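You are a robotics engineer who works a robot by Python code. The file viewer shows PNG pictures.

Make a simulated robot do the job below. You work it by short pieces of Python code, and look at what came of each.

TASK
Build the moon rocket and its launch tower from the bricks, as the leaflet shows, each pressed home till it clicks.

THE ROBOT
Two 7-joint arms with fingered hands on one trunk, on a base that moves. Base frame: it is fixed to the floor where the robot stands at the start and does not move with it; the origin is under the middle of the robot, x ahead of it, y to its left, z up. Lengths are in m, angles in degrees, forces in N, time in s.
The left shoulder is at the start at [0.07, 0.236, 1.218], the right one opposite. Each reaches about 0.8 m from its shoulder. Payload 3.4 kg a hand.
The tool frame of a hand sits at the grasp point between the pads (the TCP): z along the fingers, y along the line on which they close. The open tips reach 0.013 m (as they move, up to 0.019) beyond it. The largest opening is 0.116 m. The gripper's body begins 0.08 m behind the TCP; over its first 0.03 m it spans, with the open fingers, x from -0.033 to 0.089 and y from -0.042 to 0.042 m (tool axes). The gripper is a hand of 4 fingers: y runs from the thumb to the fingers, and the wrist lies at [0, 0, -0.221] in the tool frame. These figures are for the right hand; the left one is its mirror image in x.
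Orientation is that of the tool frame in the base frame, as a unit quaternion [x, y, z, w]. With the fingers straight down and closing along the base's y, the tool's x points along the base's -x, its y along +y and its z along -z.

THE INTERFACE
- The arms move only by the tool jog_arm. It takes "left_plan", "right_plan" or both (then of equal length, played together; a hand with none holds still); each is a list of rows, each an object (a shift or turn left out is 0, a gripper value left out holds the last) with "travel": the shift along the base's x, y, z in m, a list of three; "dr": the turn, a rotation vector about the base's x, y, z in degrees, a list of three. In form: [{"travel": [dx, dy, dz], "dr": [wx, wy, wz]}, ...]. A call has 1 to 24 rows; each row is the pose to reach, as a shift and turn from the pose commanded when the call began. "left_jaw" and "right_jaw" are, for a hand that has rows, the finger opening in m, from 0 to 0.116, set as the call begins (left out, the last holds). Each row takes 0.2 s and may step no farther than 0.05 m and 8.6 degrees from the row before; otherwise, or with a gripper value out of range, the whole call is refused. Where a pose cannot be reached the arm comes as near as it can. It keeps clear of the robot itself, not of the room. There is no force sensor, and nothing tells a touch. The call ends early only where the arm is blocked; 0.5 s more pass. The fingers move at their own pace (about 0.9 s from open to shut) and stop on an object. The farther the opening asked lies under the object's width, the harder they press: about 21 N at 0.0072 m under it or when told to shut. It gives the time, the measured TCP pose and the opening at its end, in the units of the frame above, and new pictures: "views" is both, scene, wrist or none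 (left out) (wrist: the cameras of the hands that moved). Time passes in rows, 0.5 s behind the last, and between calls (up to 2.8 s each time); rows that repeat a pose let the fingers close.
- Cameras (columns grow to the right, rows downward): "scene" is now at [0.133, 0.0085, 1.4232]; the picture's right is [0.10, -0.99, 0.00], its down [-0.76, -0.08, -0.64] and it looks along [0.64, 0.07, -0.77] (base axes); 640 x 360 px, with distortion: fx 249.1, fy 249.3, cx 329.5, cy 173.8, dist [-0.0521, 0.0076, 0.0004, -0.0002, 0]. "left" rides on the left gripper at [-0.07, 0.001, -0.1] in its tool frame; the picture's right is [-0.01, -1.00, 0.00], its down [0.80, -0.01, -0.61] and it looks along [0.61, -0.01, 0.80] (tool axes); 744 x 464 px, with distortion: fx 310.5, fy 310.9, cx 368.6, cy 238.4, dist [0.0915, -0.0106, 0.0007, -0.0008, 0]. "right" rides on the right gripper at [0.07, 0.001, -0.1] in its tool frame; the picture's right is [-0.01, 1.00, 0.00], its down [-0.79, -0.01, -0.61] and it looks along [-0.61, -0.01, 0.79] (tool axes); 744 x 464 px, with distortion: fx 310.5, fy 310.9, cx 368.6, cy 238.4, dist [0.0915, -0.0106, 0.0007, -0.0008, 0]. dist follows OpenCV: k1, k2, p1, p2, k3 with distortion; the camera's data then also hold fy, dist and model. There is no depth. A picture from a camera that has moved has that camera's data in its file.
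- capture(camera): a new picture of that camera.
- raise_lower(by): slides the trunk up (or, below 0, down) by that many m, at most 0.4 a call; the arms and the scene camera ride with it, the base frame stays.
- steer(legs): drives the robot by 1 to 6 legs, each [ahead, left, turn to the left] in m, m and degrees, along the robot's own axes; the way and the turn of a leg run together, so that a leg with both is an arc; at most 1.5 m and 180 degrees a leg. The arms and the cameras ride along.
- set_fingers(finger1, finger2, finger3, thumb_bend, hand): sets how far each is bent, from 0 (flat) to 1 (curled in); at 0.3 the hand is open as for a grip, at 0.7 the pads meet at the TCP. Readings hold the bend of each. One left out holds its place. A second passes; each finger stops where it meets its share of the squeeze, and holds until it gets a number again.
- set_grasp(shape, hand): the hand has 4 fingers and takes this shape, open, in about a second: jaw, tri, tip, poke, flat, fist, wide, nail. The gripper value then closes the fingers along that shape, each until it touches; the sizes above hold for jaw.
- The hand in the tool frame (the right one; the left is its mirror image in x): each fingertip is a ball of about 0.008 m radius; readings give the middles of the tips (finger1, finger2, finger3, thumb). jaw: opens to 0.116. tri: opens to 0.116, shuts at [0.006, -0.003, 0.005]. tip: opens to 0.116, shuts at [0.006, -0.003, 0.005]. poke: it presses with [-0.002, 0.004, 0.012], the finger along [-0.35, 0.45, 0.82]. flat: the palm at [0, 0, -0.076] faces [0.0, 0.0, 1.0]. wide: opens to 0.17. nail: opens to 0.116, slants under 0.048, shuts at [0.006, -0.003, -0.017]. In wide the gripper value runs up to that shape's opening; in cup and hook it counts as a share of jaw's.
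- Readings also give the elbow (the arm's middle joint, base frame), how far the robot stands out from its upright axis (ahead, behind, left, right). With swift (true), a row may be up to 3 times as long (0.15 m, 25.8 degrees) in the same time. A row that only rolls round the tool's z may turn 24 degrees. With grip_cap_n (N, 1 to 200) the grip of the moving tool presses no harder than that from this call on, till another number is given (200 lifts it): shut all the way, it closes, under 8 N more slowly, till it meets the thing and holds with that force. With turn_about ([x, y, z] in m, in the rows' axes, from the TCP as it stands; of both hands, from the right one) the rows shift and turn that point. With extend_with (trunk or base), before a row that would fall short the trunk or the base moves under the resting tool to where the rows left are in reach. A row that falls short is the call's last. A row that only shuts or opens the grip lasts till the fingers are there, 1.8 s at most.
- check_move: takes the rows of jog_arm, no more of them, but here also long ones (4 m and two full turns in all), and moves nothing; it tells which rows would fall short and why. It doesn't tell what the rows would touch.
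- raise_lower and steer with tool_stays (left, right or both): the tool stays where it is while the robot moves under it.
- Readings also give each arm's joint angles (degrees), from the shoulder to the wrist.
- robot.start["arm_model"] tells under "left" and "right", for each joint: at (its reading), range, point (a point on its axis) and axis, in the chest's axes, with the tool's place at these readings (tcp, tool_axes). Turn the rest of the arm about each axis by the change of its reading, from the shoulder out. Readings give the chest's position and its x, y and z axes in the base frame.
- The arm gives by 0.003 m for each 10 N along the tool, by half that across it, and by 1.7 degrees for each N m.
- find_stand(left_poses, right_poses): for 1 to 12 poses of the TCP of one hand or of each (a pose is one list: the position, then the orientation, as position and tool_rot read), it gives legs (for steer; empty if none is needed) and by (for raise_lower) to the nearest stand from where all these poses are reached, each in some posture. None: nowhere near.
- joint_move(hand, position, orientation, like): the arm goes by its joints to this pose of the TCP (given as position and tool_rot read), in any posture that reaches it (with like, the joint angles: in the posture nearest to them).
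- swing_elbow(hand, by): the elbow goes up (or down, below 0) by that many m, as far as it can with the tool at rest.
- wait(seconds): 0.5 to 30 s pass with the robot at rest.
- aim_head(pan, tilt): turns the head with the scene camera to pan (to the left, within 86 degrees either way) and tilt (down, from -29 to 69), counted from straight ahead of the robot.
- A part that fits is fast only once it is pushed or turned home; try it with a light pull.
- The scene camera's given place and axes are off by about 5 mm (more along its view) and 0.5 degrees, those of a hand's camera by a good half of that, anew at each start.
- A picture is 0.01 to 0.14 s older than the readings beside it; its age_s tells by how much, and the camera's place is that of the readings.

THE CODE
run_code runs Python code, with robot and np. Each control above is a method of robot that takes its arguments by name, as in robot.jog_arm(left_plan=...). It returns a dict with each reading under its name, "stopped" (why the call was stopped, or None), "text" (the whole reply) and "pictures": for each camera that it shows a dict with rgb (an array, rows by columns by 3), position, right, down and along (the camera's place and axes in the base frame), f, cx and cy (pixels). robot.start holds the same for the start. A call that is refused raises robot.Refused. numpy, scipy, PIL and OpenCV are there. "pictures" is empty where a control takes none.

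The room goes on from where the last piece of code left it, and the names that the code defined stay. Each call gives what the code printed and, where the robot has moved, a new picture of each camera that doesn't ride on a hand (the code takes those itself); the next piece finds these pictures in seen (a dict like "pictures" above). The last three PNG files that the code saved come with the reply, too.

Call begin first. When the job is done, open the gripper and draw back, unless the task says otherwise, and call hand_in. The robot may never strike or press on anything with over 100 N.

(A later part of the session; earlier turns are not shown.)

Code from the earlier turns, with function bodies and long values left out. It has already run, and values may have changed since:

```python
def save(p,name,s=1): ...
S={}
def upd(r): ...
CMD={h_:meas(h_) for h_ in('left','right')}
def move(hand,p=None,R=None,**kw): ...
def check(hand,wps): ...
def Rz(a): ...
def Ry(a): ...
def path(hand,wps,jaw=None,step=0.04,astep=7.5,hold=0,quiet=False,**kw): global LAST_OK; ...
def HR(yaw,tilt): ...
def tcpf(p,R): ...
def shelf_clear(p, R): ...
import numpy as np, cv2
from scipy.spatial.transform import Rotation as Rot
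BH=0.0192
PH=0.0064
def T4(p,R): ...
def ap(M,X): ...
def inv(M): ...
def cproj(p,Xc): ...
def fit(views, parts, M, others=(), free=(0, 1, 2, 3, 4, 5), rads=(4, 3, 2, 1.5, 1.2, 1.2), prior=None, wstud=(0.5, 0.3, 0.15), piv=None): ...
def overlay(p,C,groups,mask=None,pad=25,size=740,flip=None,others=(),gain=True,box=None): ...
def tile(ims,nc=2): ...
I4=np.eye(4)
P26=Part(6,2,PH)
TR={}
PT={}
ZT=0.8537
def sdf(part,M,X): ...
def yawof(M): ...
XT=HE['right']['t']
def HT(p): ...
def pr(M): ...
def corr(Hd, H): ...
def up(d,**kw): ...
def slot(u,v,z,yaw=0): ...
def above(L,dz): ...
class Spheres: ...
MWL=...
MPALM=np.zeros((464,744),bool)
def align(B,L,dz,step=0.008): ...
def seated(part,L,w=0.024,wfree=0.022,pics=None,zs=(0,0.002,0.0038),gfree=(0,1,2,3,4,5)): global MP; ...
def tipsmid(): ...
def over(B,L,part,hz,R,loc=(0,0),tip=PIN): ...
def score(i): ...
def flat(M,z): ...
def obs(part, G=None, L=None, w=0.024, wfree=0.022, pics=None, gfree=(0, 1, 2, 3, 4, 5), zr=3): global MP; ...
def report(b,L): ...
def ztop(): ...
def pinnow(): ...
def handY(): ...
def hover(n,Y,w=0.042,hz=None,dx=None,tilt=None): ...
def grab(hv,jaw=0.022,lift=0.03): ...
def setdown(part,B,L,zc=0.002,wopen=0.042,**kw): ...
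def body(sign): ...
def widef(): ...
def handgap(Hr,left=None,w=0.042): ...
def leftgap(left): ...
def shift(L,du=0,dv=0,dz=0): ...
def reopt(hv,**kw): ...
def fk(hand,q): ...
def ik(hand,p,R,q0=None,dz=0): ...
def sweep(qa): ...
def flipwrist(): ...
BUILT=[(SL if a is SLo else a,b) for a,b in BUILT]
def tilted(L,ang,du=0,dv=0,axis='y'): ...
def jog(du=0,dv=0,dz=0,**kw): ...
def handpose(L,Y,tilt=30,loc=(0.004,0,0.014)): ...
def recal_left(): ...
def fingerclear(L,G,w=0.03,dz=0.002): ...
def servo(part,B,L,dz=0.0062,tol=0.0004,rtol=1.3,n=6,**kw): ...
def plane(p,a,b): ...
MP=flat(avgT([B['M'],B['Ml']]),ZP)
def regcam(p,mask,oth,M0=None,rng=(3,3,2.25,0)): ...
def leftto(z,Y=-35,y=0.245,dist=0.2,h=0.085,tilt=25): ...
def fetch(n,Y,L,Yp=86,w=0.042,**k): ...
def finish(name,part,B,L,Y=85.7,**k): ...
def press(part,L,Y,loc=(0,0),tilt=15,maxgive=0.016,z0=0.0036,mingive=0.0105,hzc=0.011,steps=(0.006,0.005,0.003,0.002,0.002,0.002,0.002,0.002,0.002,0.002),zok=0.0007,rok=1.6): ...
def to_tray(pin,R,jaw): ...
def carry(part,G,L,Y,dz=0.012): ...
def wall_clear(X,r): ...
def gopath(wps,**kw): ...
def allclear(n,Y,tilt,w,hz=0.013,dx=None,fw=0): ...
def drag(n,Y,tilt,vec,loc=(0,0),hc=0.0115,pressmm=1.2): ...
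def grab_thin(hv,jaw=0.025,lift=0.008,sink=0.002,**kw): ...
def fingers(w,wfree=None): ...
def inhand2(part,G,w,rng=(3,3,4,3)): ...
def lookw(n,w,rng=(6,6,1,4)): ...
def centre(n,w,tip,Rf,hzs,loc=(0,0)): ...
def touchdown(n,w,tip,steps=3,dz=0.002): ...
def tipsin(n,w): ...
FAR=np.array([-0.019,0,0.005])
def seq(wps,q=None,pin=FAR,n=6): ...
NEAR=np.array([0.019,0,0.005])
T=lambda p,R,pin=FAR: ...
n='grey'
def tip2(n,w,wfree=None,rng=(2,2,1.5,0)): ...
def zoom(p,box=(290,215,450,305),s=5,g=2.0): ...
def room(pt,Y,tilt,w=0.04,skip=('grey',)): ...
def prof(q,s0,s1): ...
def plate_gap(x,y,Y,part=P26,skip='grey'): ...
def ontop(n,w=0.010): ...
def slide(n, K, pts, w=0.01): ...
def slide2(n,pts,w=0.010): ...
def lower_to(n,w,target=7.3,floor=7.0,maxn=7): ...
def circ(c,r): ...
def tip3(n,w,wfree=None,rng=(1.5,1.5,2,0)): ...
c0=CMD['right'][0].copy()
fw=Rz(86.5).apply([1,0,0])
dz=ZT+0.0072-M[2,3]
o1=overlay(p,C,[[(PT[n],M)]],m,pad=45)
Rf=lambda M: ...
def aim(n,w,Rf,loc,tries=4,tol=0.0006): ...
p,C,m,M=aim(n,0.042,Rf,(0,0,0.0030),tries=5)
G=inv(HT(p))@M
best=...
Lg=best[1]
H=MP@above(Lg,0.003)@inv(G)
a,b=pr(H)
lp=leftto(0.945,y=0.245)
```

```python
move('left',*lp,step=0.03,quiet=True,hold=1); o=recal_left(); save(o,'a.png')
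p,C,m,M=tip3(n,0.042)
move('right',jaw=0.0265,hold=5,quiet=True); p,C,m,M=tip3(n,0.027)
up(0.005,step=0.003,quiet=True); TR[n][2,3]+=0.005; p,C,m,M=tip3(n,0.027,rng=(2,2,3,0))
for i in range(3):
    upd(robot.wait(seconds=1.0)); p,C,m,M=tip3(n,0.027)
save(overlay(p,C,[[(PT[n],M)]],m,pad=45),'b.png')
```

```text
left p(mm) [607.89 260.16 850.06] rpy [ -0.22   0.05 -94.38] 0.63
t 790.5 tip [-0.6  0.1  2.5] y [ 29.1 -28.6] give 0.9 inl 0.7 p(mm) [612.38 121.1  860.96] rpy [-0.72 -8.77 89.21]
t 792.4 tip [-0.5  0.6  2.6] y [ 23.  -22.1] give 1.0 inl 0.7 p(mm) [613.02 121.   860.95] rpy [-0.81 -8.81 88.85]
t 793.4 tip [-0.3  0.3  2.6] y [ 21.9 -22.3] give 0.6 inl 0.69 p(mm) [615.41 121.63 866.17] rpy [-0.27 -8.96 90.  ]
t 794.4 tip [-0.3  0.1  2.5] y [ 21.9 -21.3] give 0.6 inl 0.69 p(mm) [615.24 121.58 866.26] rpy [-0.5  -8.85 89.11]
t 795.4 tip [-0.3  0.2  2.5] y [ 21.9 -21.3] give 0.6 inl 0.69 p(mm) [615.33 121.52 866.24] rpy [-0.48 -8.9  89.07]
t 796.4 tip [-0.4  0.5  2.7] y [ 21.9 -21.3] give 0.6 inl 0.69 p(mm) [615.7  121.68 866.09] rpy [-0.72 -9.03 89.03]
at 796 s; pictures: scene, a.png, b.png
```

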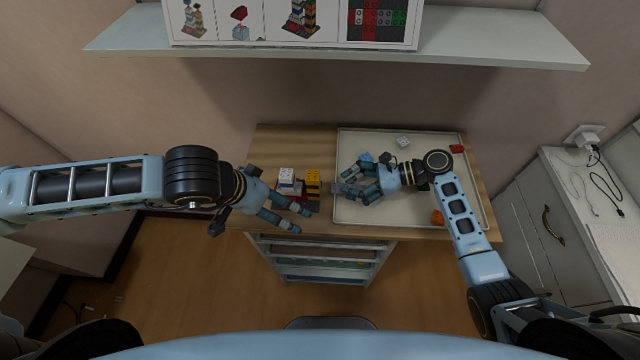

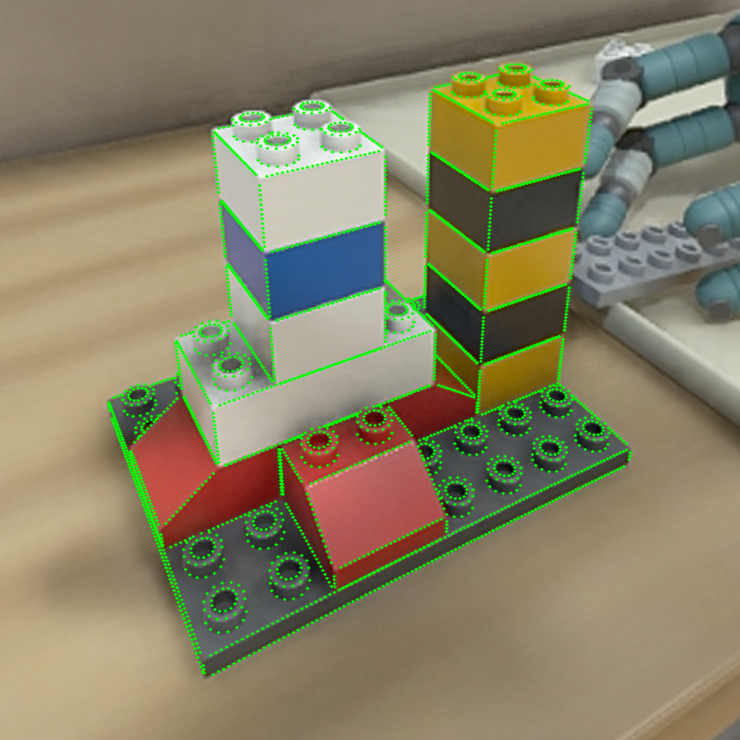

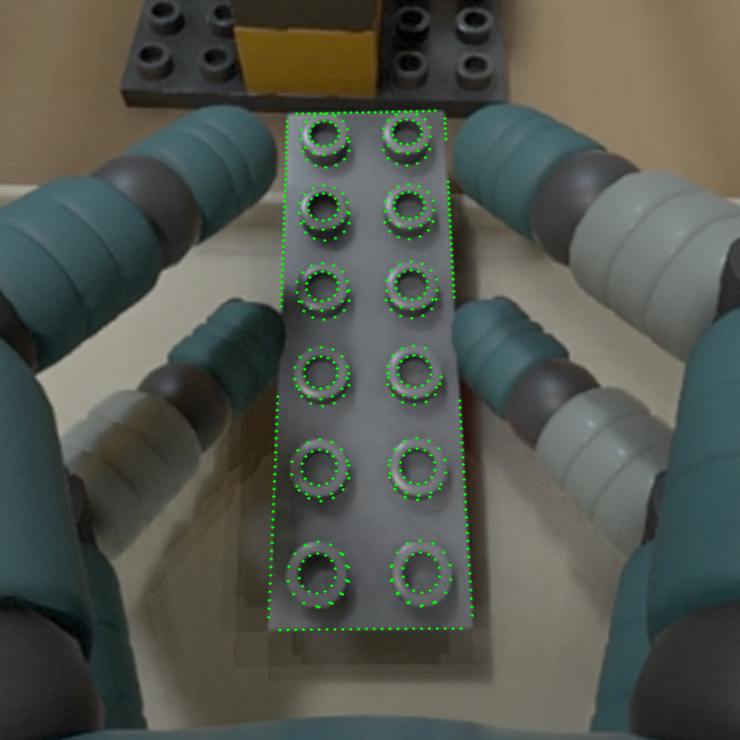

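```python
PIN=FAR.copy(); KT=dict(w=0.027,wfree=0.027)
G=inv(HT(p))@M; H=MP@above(Lg,0.013)@inv(G); a,b=corr(H,HT(p)); pinT=a+b.apply(PIN); p0=pinnow()
gopath([(p0+[0,-0.003,0.03],CMD['right'][1],0.015),((p0[0]-0.004,p0[1]-0.003,pinT[2]+0.012),b,0.025),(pinT+[0,0,0.012],b,0.025),(pinT,b,0.01)],quiet=True,hold=1)
TR.pop('grey')
B=obs(P26,G,**KT); report(B,Lg); save(B['o'],'a.png'); print(S['right_joint angles'],S['right_fingertips'])
```

```text
off uvz [-0.39 -1.8  13.16] rot [-0.2 -0.3  0.3] | inl 0.66 0.72 0.65 | plate [607.7 259.5 849.2] -94.5 | pinch [-0.3  0.3  2.5]
[21.0, 4.9, -26.1, 100.0, 61.7, -78.5, 41.6] [[0.0194, 0.0209, 0.0046], [-0.019, 0.0219, 0.005], [-0.0194, -0.0213, 0.0048], [0.0194, -0.0208, 0.0045]]
at 800 s; pictures: scene, a.png
```

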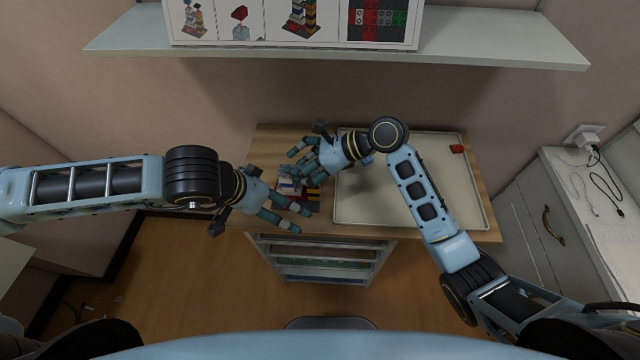

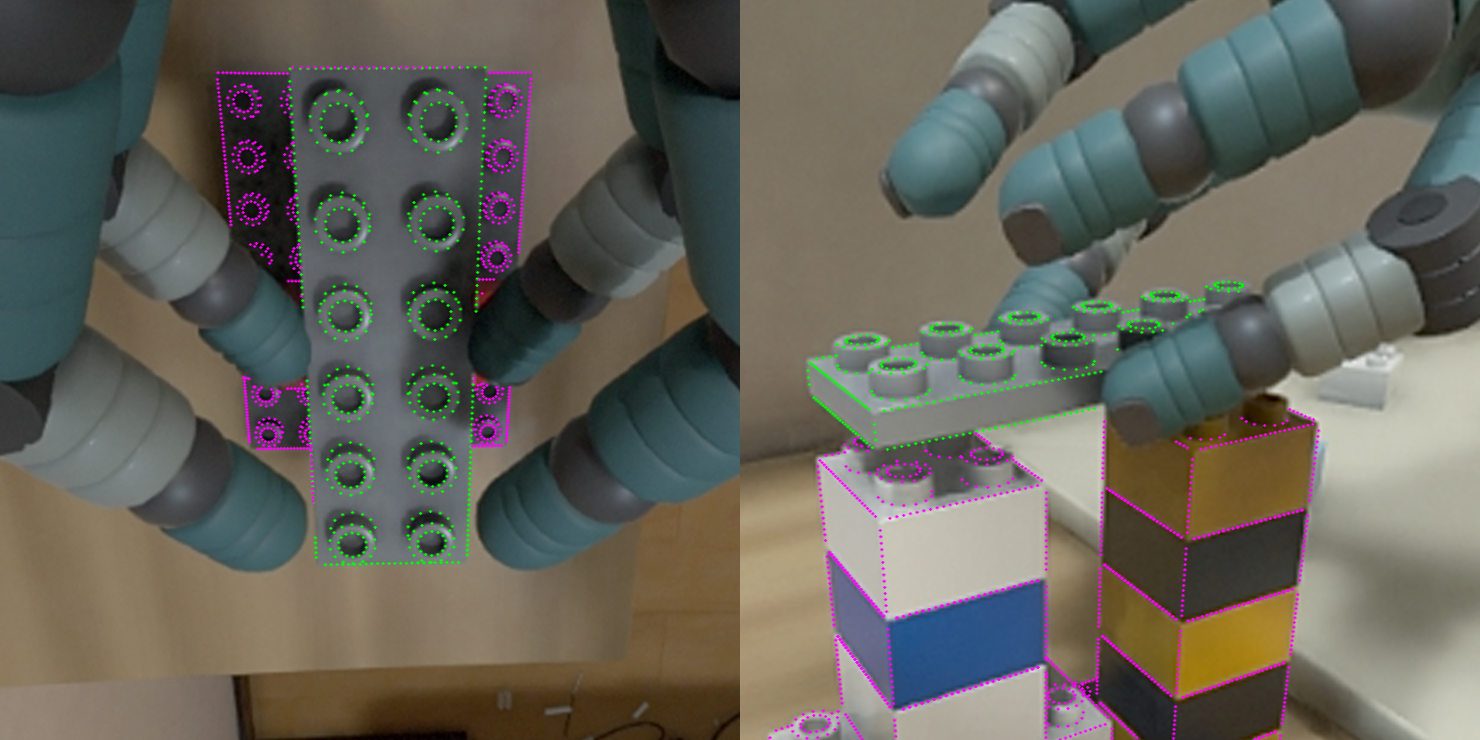

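```python
B=servo(P26,B,Lg,**KT); save(B['o'],'a.png')
```

```text
off uvz [0.58 0.72 6.29] rot [ 0.3 -0.2  0.1] | inl 0.65 0.69 0.65 | plate [607.5 258.6 850.4] -94.5 | pinch [0.  0.4 2.4]
off uvz [0.61 0.55 6.23] rot [ 0.1 -0.3  0.2] | inl 0.65 0.71 0.64 | plate [607.5 259.  850.6] -94.5 | pinch [-0.1  0.2  2.4]
off uvz [-0.25 -0.3   5.61] rot [ 0.3 -0.3 -0.1] | inl 0.64 0.72 0.65 | plate [606.8 259.7 850.7] -94.4 | pinch [-0.3  0.3  2.5]
at 802 s; pictures: scene, a.png
```

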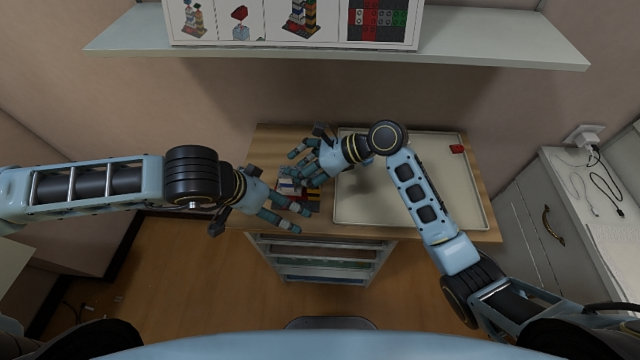

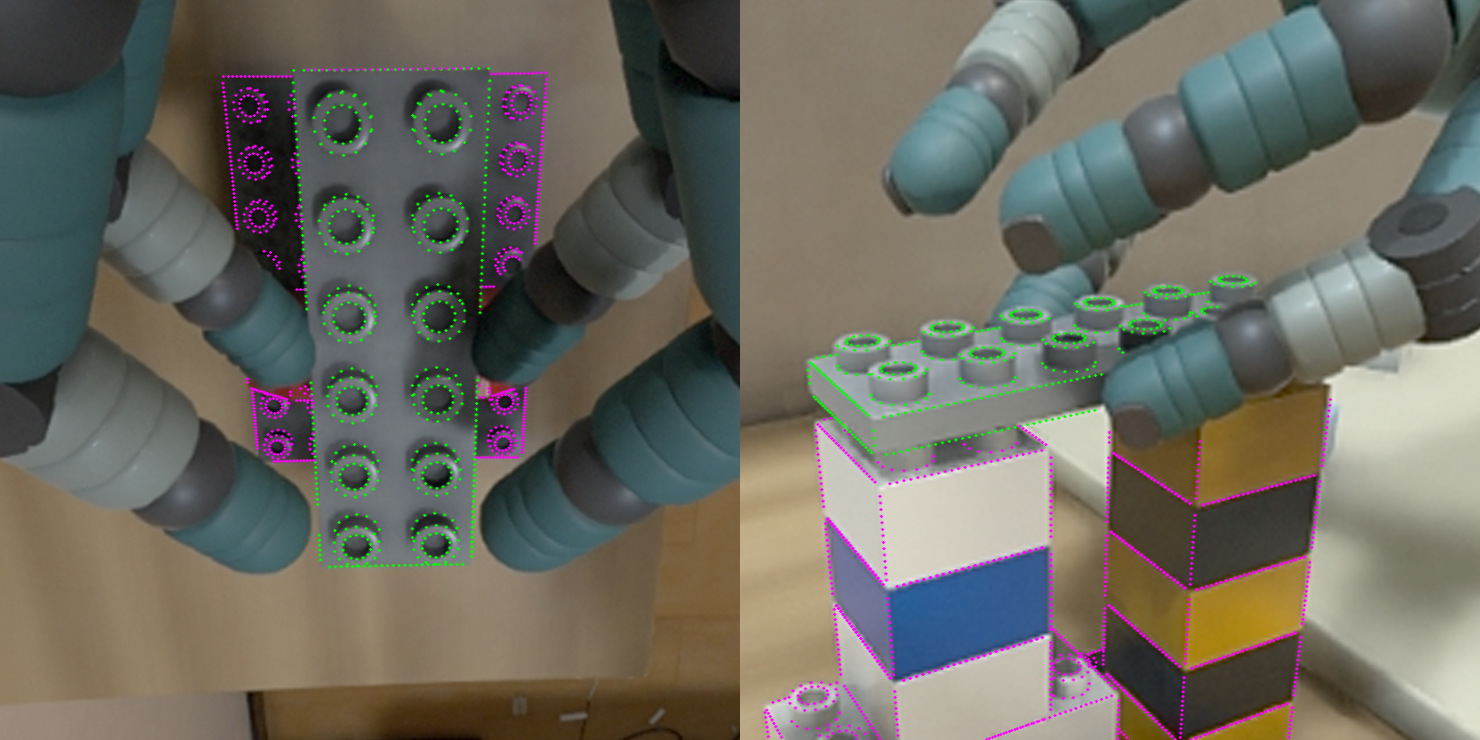

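```python
B,ok=setdown(P26,B,Lg,zc=0.0028,wopen=0.042,**KT); print(ok); save(B['o'],'a.png')
```

```text
off uvz [-0.25 -0.3   5.61] rot [ 0.3 -0.3 -0.1] | inl 0.64 0.72 0.65 | plate [606.8 259.7 850.7] -94.4 | pinch [-0.3  0.3  2.5]
off uvz [-0.23 -1.04  3.95] rot [ 0.9  0.1 -0.3] | inl 0.63 0.73 0.64 | plate [607.7 259.1 850.5] -94.4 | pinch [-0.2  0.1  2.1]
NOT ON THE STUDS
False
at 803 s; pictures: scene, a.png
```

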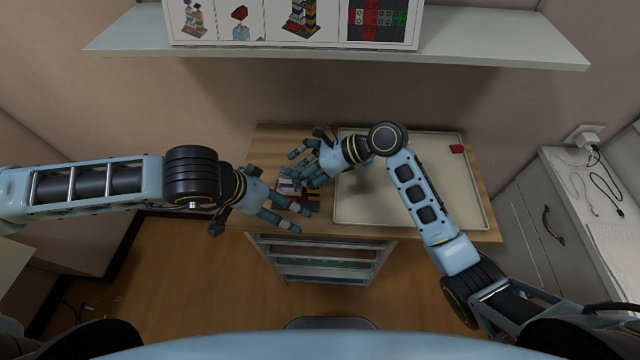

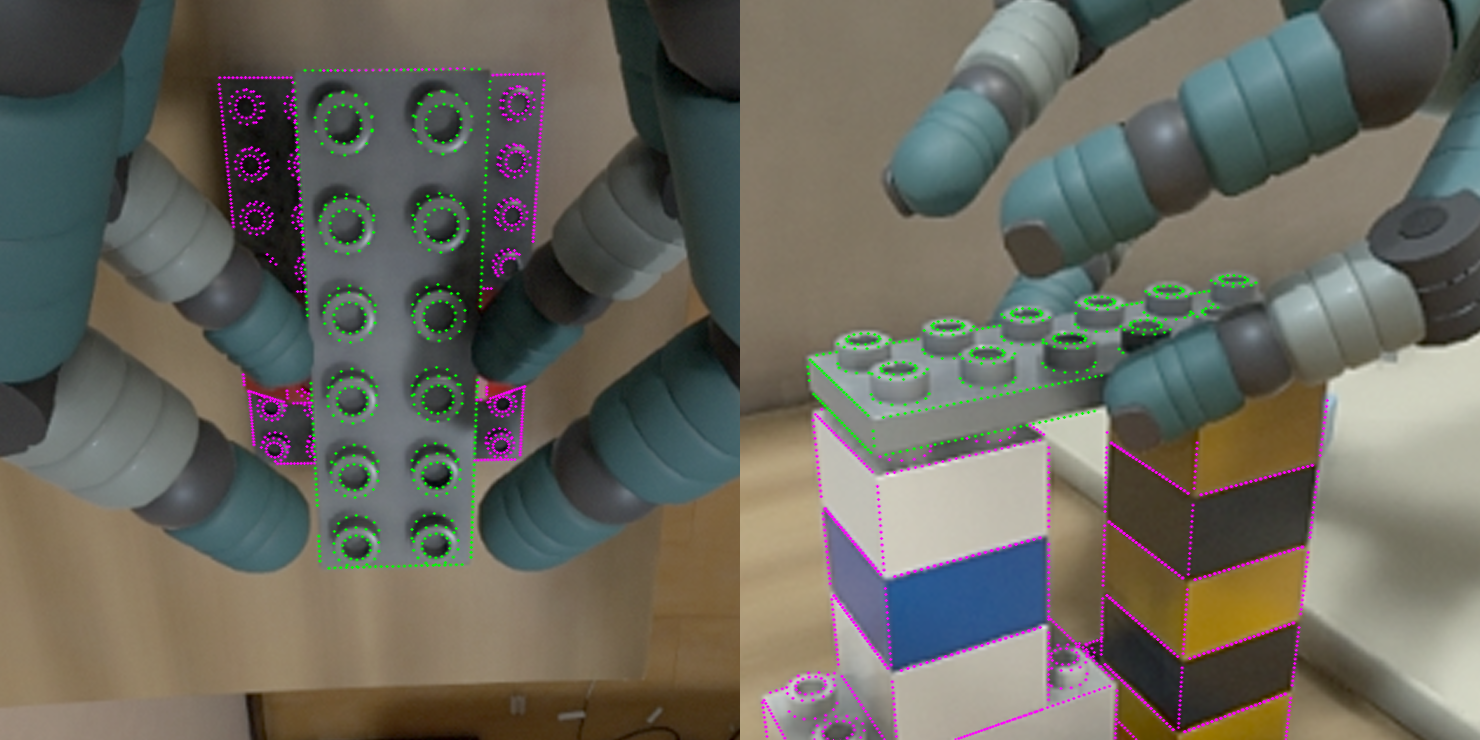

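```python
for i in range(3):
    d,rv=report(B,Lg)
    if np.abs(d[:2]).max()<0.0004: break
    jog(-d[0]*800,-d[1]*900,0.2 if i==0 else 0); B=obs(P26,L=Lg,**KT)
d,rv=report(B,Lg); save(B['o'],'a.png')
```

```text
off uvz [-0.23 -1.04  3.95] rot [ 0.9  0.1 -0.3] | inl 0.63 0.73 0.64 | plate [607.7 259.1 850.5] -94.4 | pinch [-0.2  0.1  2.1]
off uvz [-0.16 -0.18  3.45] rot [ 0.5  0.2 -0.1] | inl 0.63 0.69 0.64 | plate [607.2 259.1 850.6] -94.6 | pinch [-0.2  0.1  2.2]
off uvz [-0.16 -0.18  3.45] rot [ 0.5  0.2 -0.1] | inl 0.63 0.69 0.64 | plate [607.2 259.1 850.6] -94.6 | pinch [-0.2  0.1  2.2]
at 804 s; pictures: scene, a.png
```

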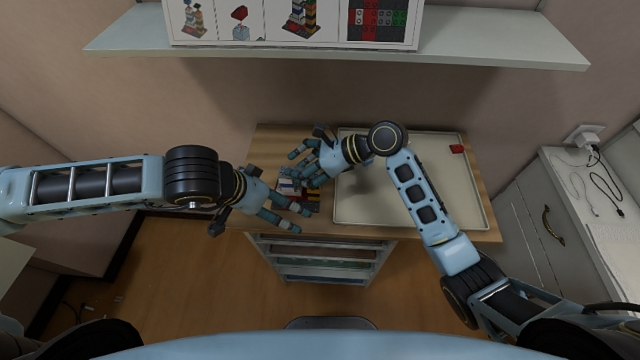

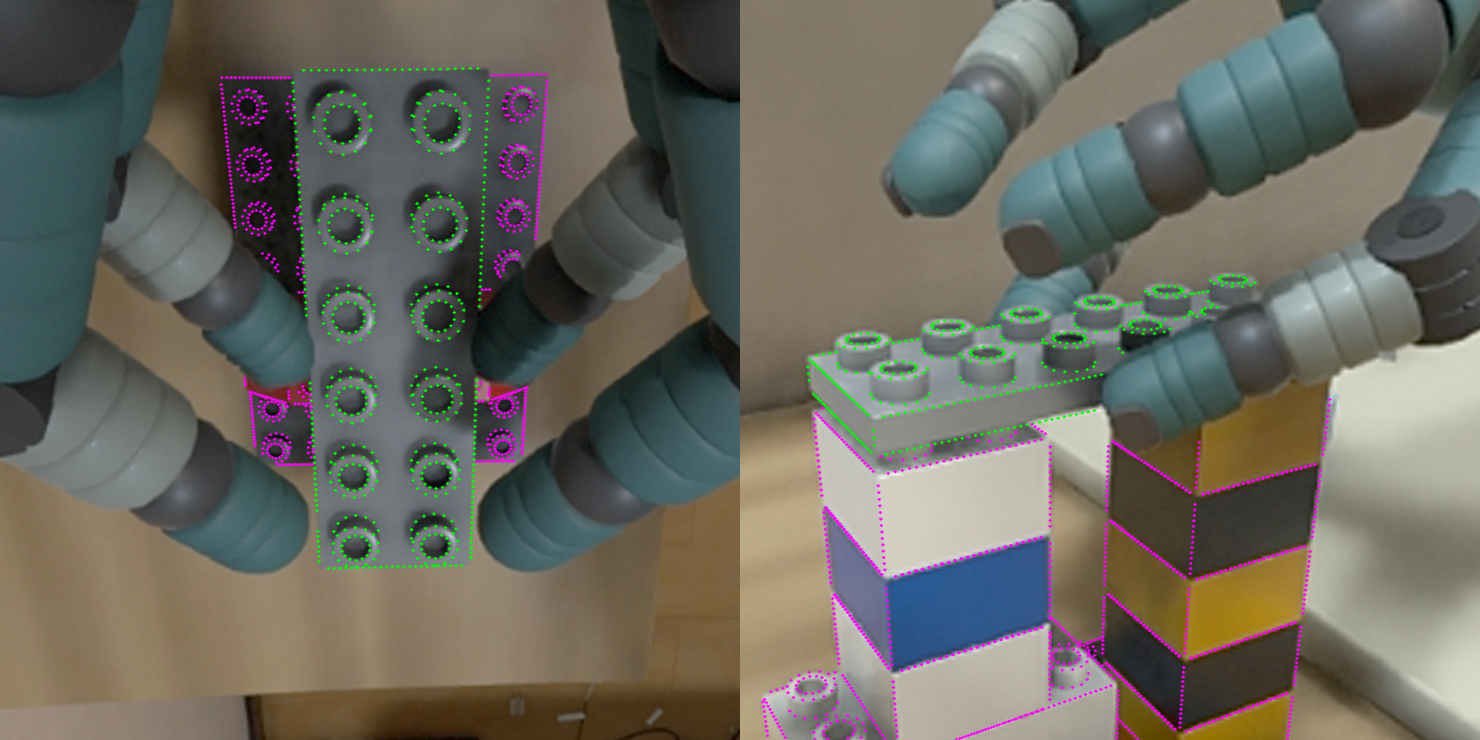

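```python
move('right',jaw=0.042,hold=3,quiet=True); up(0.03,step=0.008,quiet=True)
B=obs(P26,L=Lg,w=0.042,wfree=0.042); report(B,Lg); save(B['o'],'a.png')
pt=ap(MP@Lg,np.array([[0,0,0.03]]))[0]
for u in(0.032,0,-0.032):
    ptu=ap(MP,np.array([[0.016+u,0,PH+5*BH+PH+0.011]]))[0]
    for R,pin,nm in((HR(265.7,-15),FAR,'far'),(HR(85.7,15),NEAR,'near')):
        a=ptu-R.apply(pin); print(u,nm,ik('right',a,R)[:2],round(shelf_clear(a+[0,0,0.01],R),3),round(handgap(T4(a,R),w=0),3))
```

```text
off uvz [ 0.04 -0.87  3.84] rot [-0.1 -0.3 -0.1] | inl 0.60 0.71 0.63 | plate [608.9 257.8 850.5] -94.5 | pinch [ 0.9  1.2 31. ]
0.032 far (array([ 84,  16, -91,  89,  88, -73,  77]), 0.0) 0.014 0.052
0.032 near (array([  20,  -23,  -11,  100,    5, -112,  172]), 113.3) 0.014 0.052
0 far (array([ 84,   9, -91,  83,  88, -73,  77]), 0.0) 0.014 0.047
0 near (array([  20,  -23,  -13,   97,    9, -107,  172]), 125.7) 0.014 0.047
-0.032 far (array([ 84,   2, -91,  75,  88, -73,  77]), 0.0) 0.013 0.024
-0.032 near (array([  21,  -23,  -14,   92,   13, -101,  172]), 137.2) 0.013 0.024
at 806 s; pictures: scene, a.png
```

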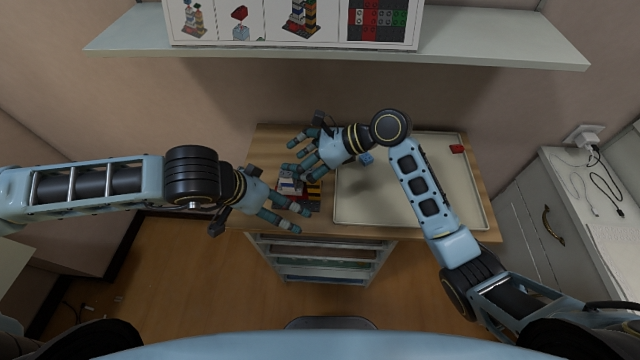

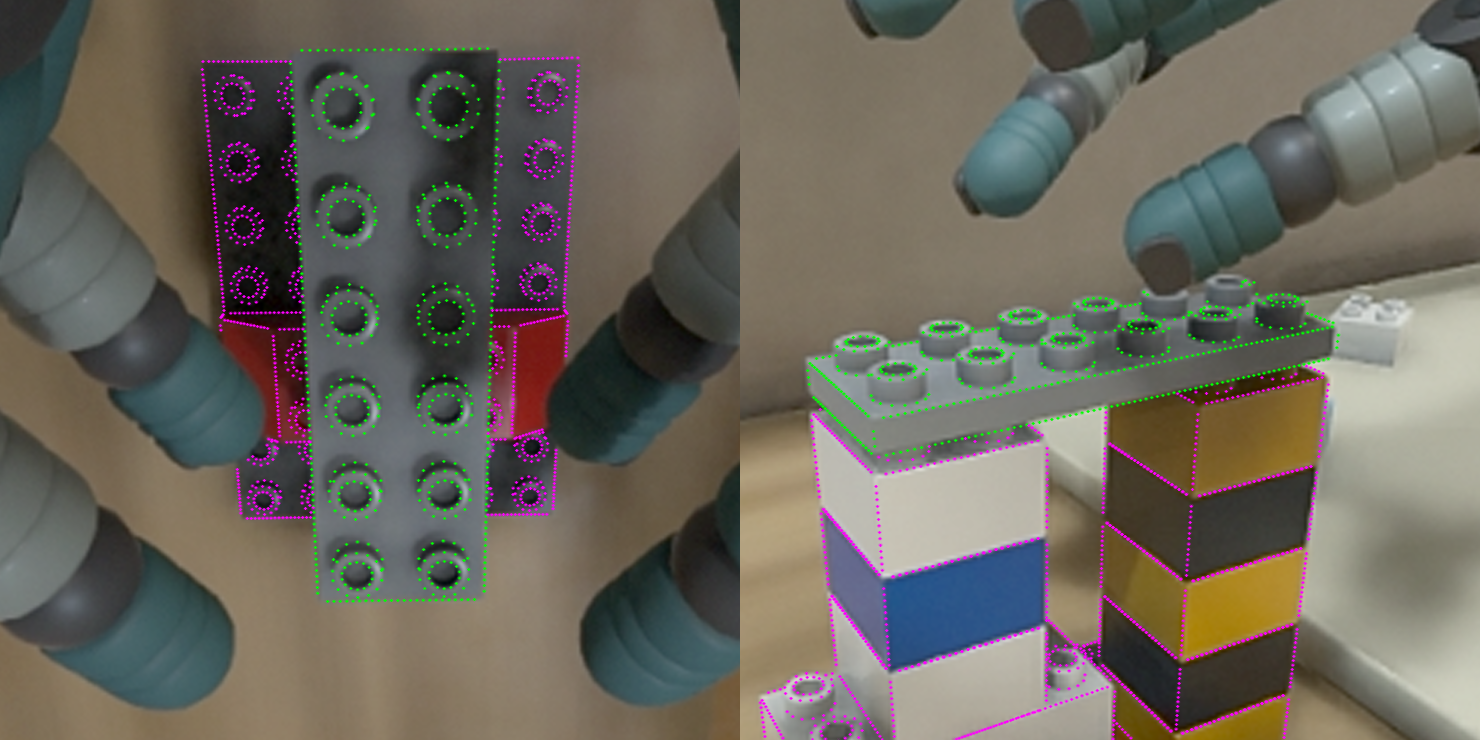

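```python
B=obs(P26,L=Lg,w=0.042,wfree=0.042); report(B,Lg)
up(-0.018,step=0.006,hold=1,quiet=True)
B=obs(P26,L=Lg,w=0.042,wfree=0.042); report(B,Lg)
q=B['pics'][1]; uv=cproj(q,ap(inv(B['Cl2'])@MP@Lg,np.array([[0,0,0.0]])))[0].astype(int); print(uv)
save(zoom(q,(uv[0]-100,uv[1]-45,uv[0]+100,uv[1]+55),7,1.2),'a.png')
```

```text
off uvz [ 0.03 -0.88  3.85] rot [-0.1 -0.3 -0.1] | inl 0.60 0.71 0.63 | plate [608.9 257.8 850.5] -94.5 | pinch [ 0.9  1.2 31. ]
off uvz [ 0.2  -0.18  3.63] rot [ 0.  -0.2 -0.1] | inl 0.63 0.68 0.64 | plate [608.8 258.  849.8] -94.6 | pinch [ 1.   0.5 13.7]
[360 272]
at 807 s; pictures: scene, a.png
```

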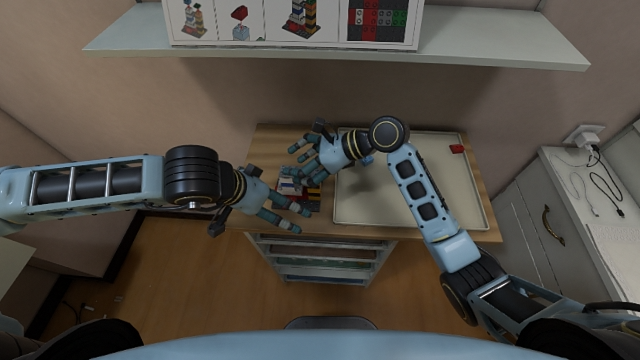

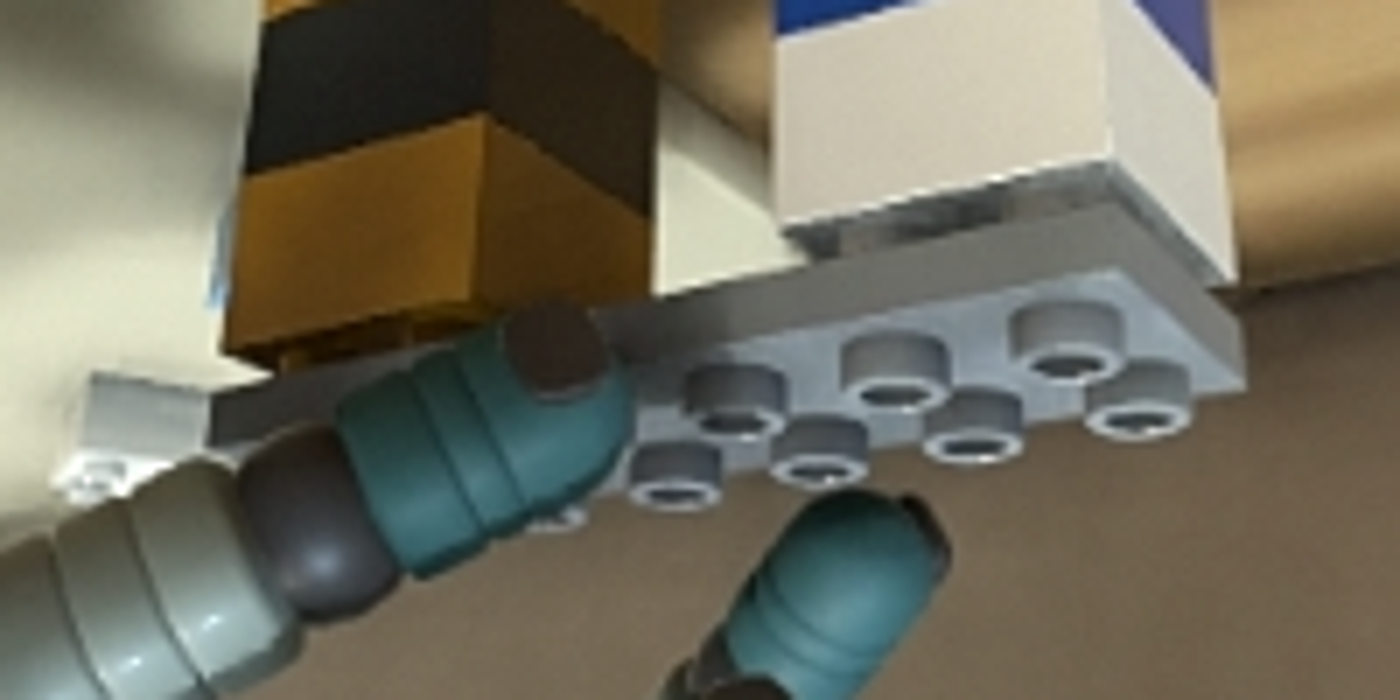

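```python
up(0.025,step=0.01,quiet=True)
print(ap(Lg,np.array([[-0.032,0,0]])))
Rp=HR(262,-20); ptT=ap(MP@Lg,np.array([[-0.032,0,0.035]]))[0]
r=check('right',[(tcpf(ptT,Rp),Rp),(tcpf(ptT-[0,0,0.03],Rp),Rp)])
gopath([(ptT,Rp)],jaw=0.0,hold=2); print(S['right_joint angles'],S['right_elbow'],shelf_clear(*CMD['right']))
B=obs(P26,L=Lg,w=-0.005,wfree=-0.005); report(B,Lg); save(B['o'],'a.png')
```

```text
[[ 0.048  -0.      0.1024]]
every row is in reach
right fingertips at the last pose, as now bent (base frame): [[0.637, 0.243, 0.972], [0.632, 0.207, 0.958], [0.574, 0.216, 0.959], [0.58, 0.251, 0.972]]
right at [0.6059 0.2269 0.9993] err mm [-0.8  0.6  1. ] deg [ 0.01  0.06 -0.31] w 0.0002 t 810.7
[44.5, 1.7, -42.5, 94.9, 45.5, -105.9, 67.0] [0.4241, -0.0553, 1.0597] 0.017627605296316184
off uvz [ 0.05 -0.74  3.65] rot [ 0.2 -0.1 -0. ] | inl 0.57 0.70 0.64 | plate [608.8 258.2 850.5] -94.6 | pinch [-31.3   1.5  31.8]
at 811 s; pictures: scene, a.png
```

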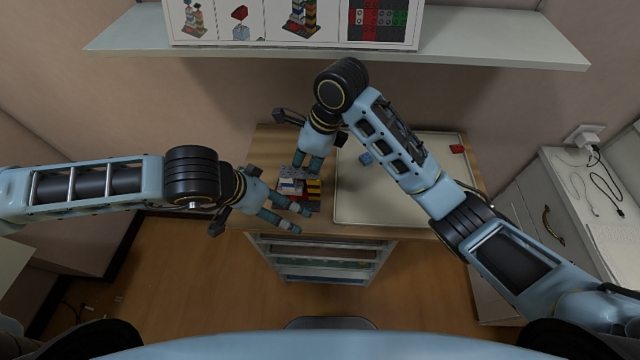

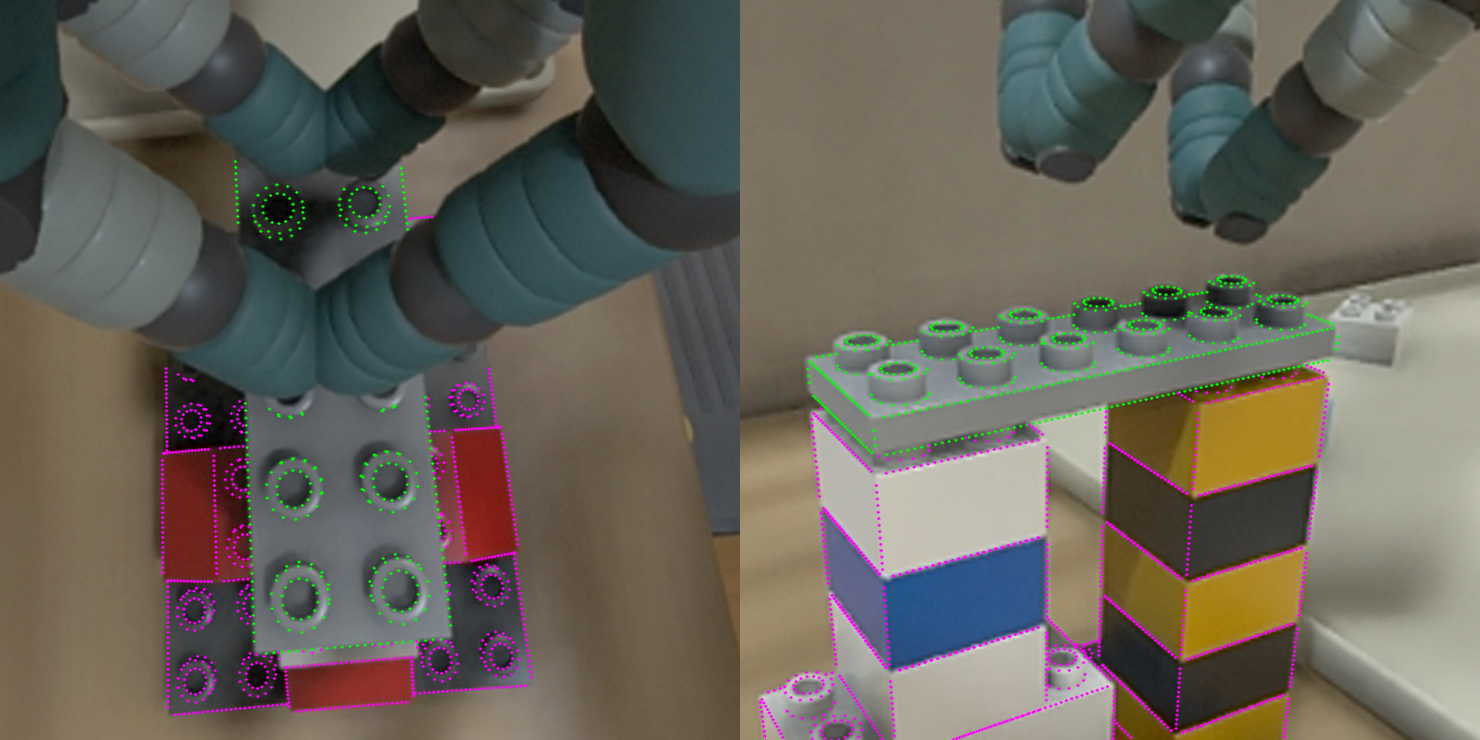

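```python
def relfit(part,L,B,tops=None,w=-0.005,free=(0,1,2,3,4,5)):
    q=B['pics'][1]; C=B['Cl2']; H2=B['C2']@inv(XT); sp=Spheres(fingers(w,w)); v=[(q,C,MWL)]
    tops=[(a,b) for a,b in BUILT if b[2,3]>L[2,3]-2.2*BH] if tops is None else tops
    M1,i1=fit(v,tops,B['MP'],[(part,B['W']),(sp,H2)],free=(0,1,2,5),rads=(2,1.5,1.2,1.2),piv=tuple(L[:3,3]))
    W,i2=fit(v,[(part,I4)],B['W'],[(a,M1@b) for a,b in BUILT]+[(sp,H2)],free=free,rads=(2,1.5,1.2,1.2),piv=(0,0,part.h*0.7))
    E=inv(M1)@W; print('left only: off',np.round((E[:3,3]-L[:3,3])*1e3,2),'rot',np.round(Rot.from_matrix(E[:3,:3]@L[:3,:3].T).as_rotvec(degrees=True),1),'inl',round(i1['inl'],2),round(i2['inl'],2),'sd',np.round(i2['sd'],2))
relfit(P26,Lg,B); relfit(P26,Lg,B,free=(0,1,2,5))
```

```text
left only: off [0.93 1.69 2.83] rot [ 0.5 -0.4 -0.6] inl 0.81 0.6 sd [0.39 0.74 0.3  0.29 0.21 0.48]
left only: off [0.38 0.73 3.16] rot [ 0.2 -0.1 -0. ] inl 0.81 0.57 sd [0.25 0.51 0.21 0.26]
at 811 s; pictures: none, as the robot has not moved
```

```python
B,ok=press(P26,Lg,262,loc=(-0.032,0),tilt=-20,maxgive=0.0108); save(B['o'],'a.png'); print(S['right_joint angles'])
```

```text
off uvz [0.07 0.05 3.49] rot [ 0.3 -0.1  0. ] | inl 0.59 0.71 0.63 | plate [607.8 259.  850.1] -94.6 | pinch [-32.1   1.1  25. ]
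off uvz [ 0.08 -0.82  3.76] rot [-0.  -0.3  0. ] | inl 0.55 0.69 0.63 | plate [609.1 259.4 850. ] -94.5 | pinch [-32.1   1.3  19.8]
off uvz [ 0.06 -0.73  3.81] rot [ 0.1 -0.3  0. ] | inl 0.58 0.69 0.63 | plate [608.7 257.5 850.4] -94.6 | pinch [-31.1  -0.1  20.3]
off uvz [ 0.17 -0.74  3.75] rot [-0.1 -0.4  0. ] | inl 0.57 0.68 0.63 | plate [609.9 259.5 850.3] -94.5 | pinch [-32.2  -0.3  19.9]
 dep 9 give [-1.7 -2.6  5.8] off uvz [ 0.05 -0.34  2.86] rot [-4.1  1.8  0. ] | inl 0.59 0.74 0.63 | plate [608.2 257.8 850.7] -94.6 | pinch [-31.9   0.1  17.8]
 dep 14 give [-2.4 -3.1  8.1] off uvz [ 0.03 -0.12  1.74] rot [ 0.3  2.4 -0. ] | inl 0.60 0.74 0.63 | plate [608.1 258.  849.9] -94.6 | pinch [-32.1  -0.6  17.6]
 dep 17 give [-2.3 -3.4 10.7] off uvz [ 0.03 -0.09  1.58] rot [ 0.2  2.4 -0. ] | inl 0.61 0.72 0.63 | plate [608.  258.1 849.8] -94.6 | pinch [-32.2  -0.7  17.4]
 dep 19 give [-2.9 -3.9 12.4] off uvz [ 0.01 -0.72  1.75] rot [ 0.2  2.2 -0. ] | inl 0.57 0.70 0.63 | plate [608.2 257.8 850.5] -94.5 | pinch [-32.2  -0.8  17. ]
off uvz [0.07 0.   1.44] rot [ 0.3  2.2 -0. ] | inl 0.65 0.72 0.62 | plate [607.4 259.9 849.8] -94.6 | pinch [-30.6  -0.4  36.7]
[45.6, 2.5, -43.2, 94.5, 47.1, -105.3, 67.5]
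at 821 s; pictures: scene, a.png
```

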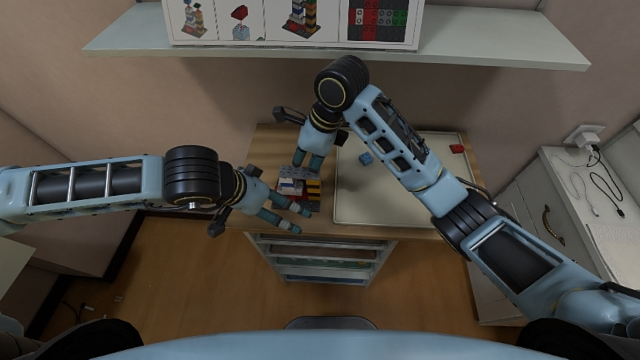

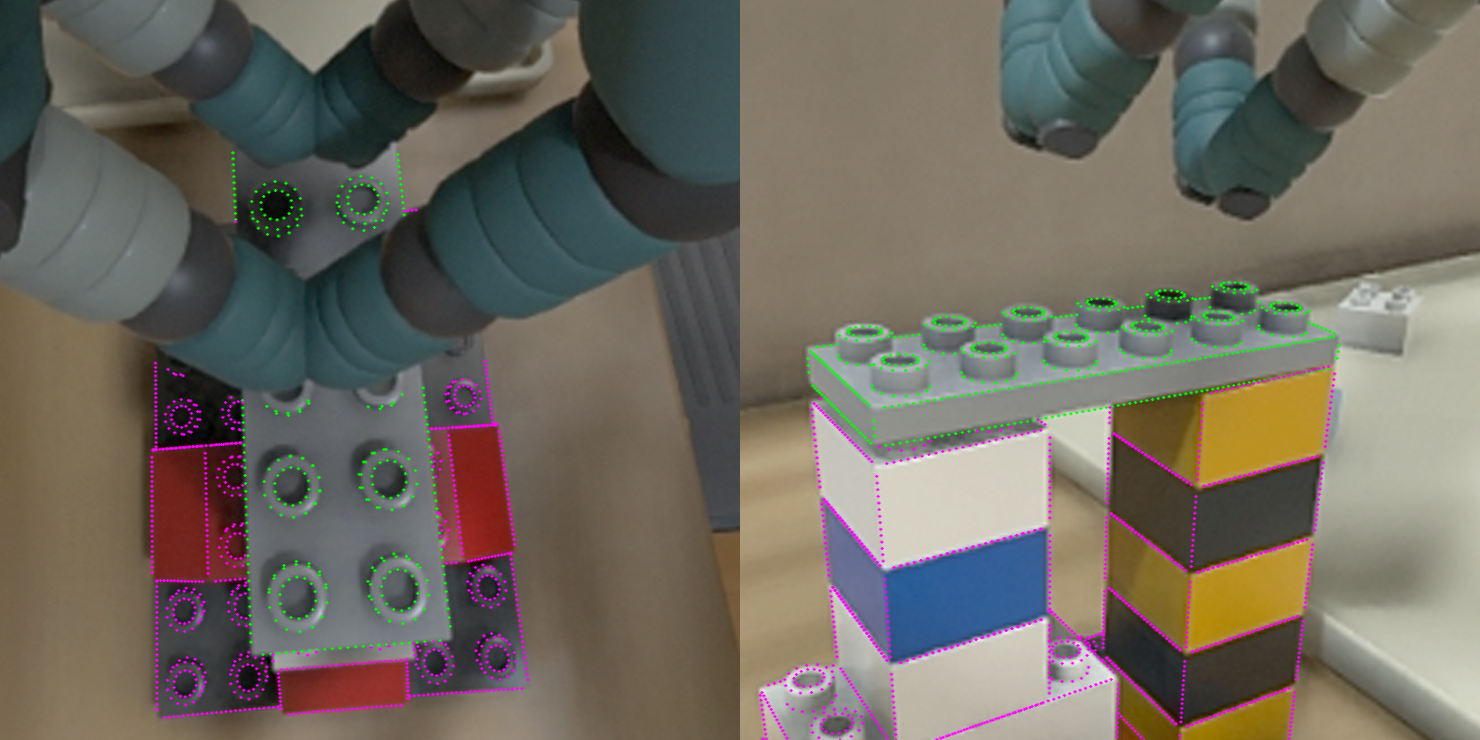

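```python
B,ok=press(P26,Lg,262,loc=(0.032,0),tilt=-20,z0=0.0027,maxgive=0.014,mingive=0.009); print(ok); save(B['o'],'a.png'); print(S['right_joint angles'])
```

```text
off uvz [-0.29 -0.42  1.81] rot [-0.5  2.4 -0.2] | inl 0.61 0.75 0.62 | plate [608.2 259.1 850.3] -94.6 | pinch [32.7  1.7 24.5]
off uvz [-0.19 -0.27  1.71] rot [-0.3  2.4 -0.2] | inl 0.62 0.72 0.62 | plate [608.  258.4 850.4] -94.5 | pinch [32.5  1.7 19.9]
off uvz [-0.21 -0.52  1.8 ] rot [-0.3  2.4 -0.1] | inl 0.61 0.72 0.63 | plate [609.1 258.1 850.1] -94.6 | pinch [33.4 -0.3 20. ]
 dep 9 give [ 0.1 -0.3  4.4] off uvz [-0.08 -0.48  0.55] rot [0.  0.3 0. ] | inl 0.60 0.74 0.63 | plate [608.9 258.5 850.1] -94.5 | pinch [32.7 -0.2 17.7]
 dep 14 give [-1.9  0.6  7.8] off uvz [-0.02 -0.12  0.16] rot [ 0.2 -0.3  0. ] | inl 0.65 0.72 0.63 | plate [607.9 258.5 850.1] -94.6 | pinch [32.7 -0.3 17.2]
 dep 17 give [-1.9  0.4 10.5] off uvz [-0.04 -0.19  0.16] rot [ 0.  -0.2  0.1] | inl 0.63 0.75 0.64 | plate [607.7 259.1 850.6] -94.5 | pinch [32.6 -0.4 16.9]
off uvz [-0.08 -0.36  0.09] rot [ 0.4 -0.3  0. ] | inl 0.62 0.74 0.63 | plate [608.4 260.  850.7] -94.4 | pinch [33.1  0.7 35.1]
True
[50.0, -7.8, -46.8, 81.8, 43.4, -100.8, 68.7]
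at 829 s; pictures: scene, a.png
```

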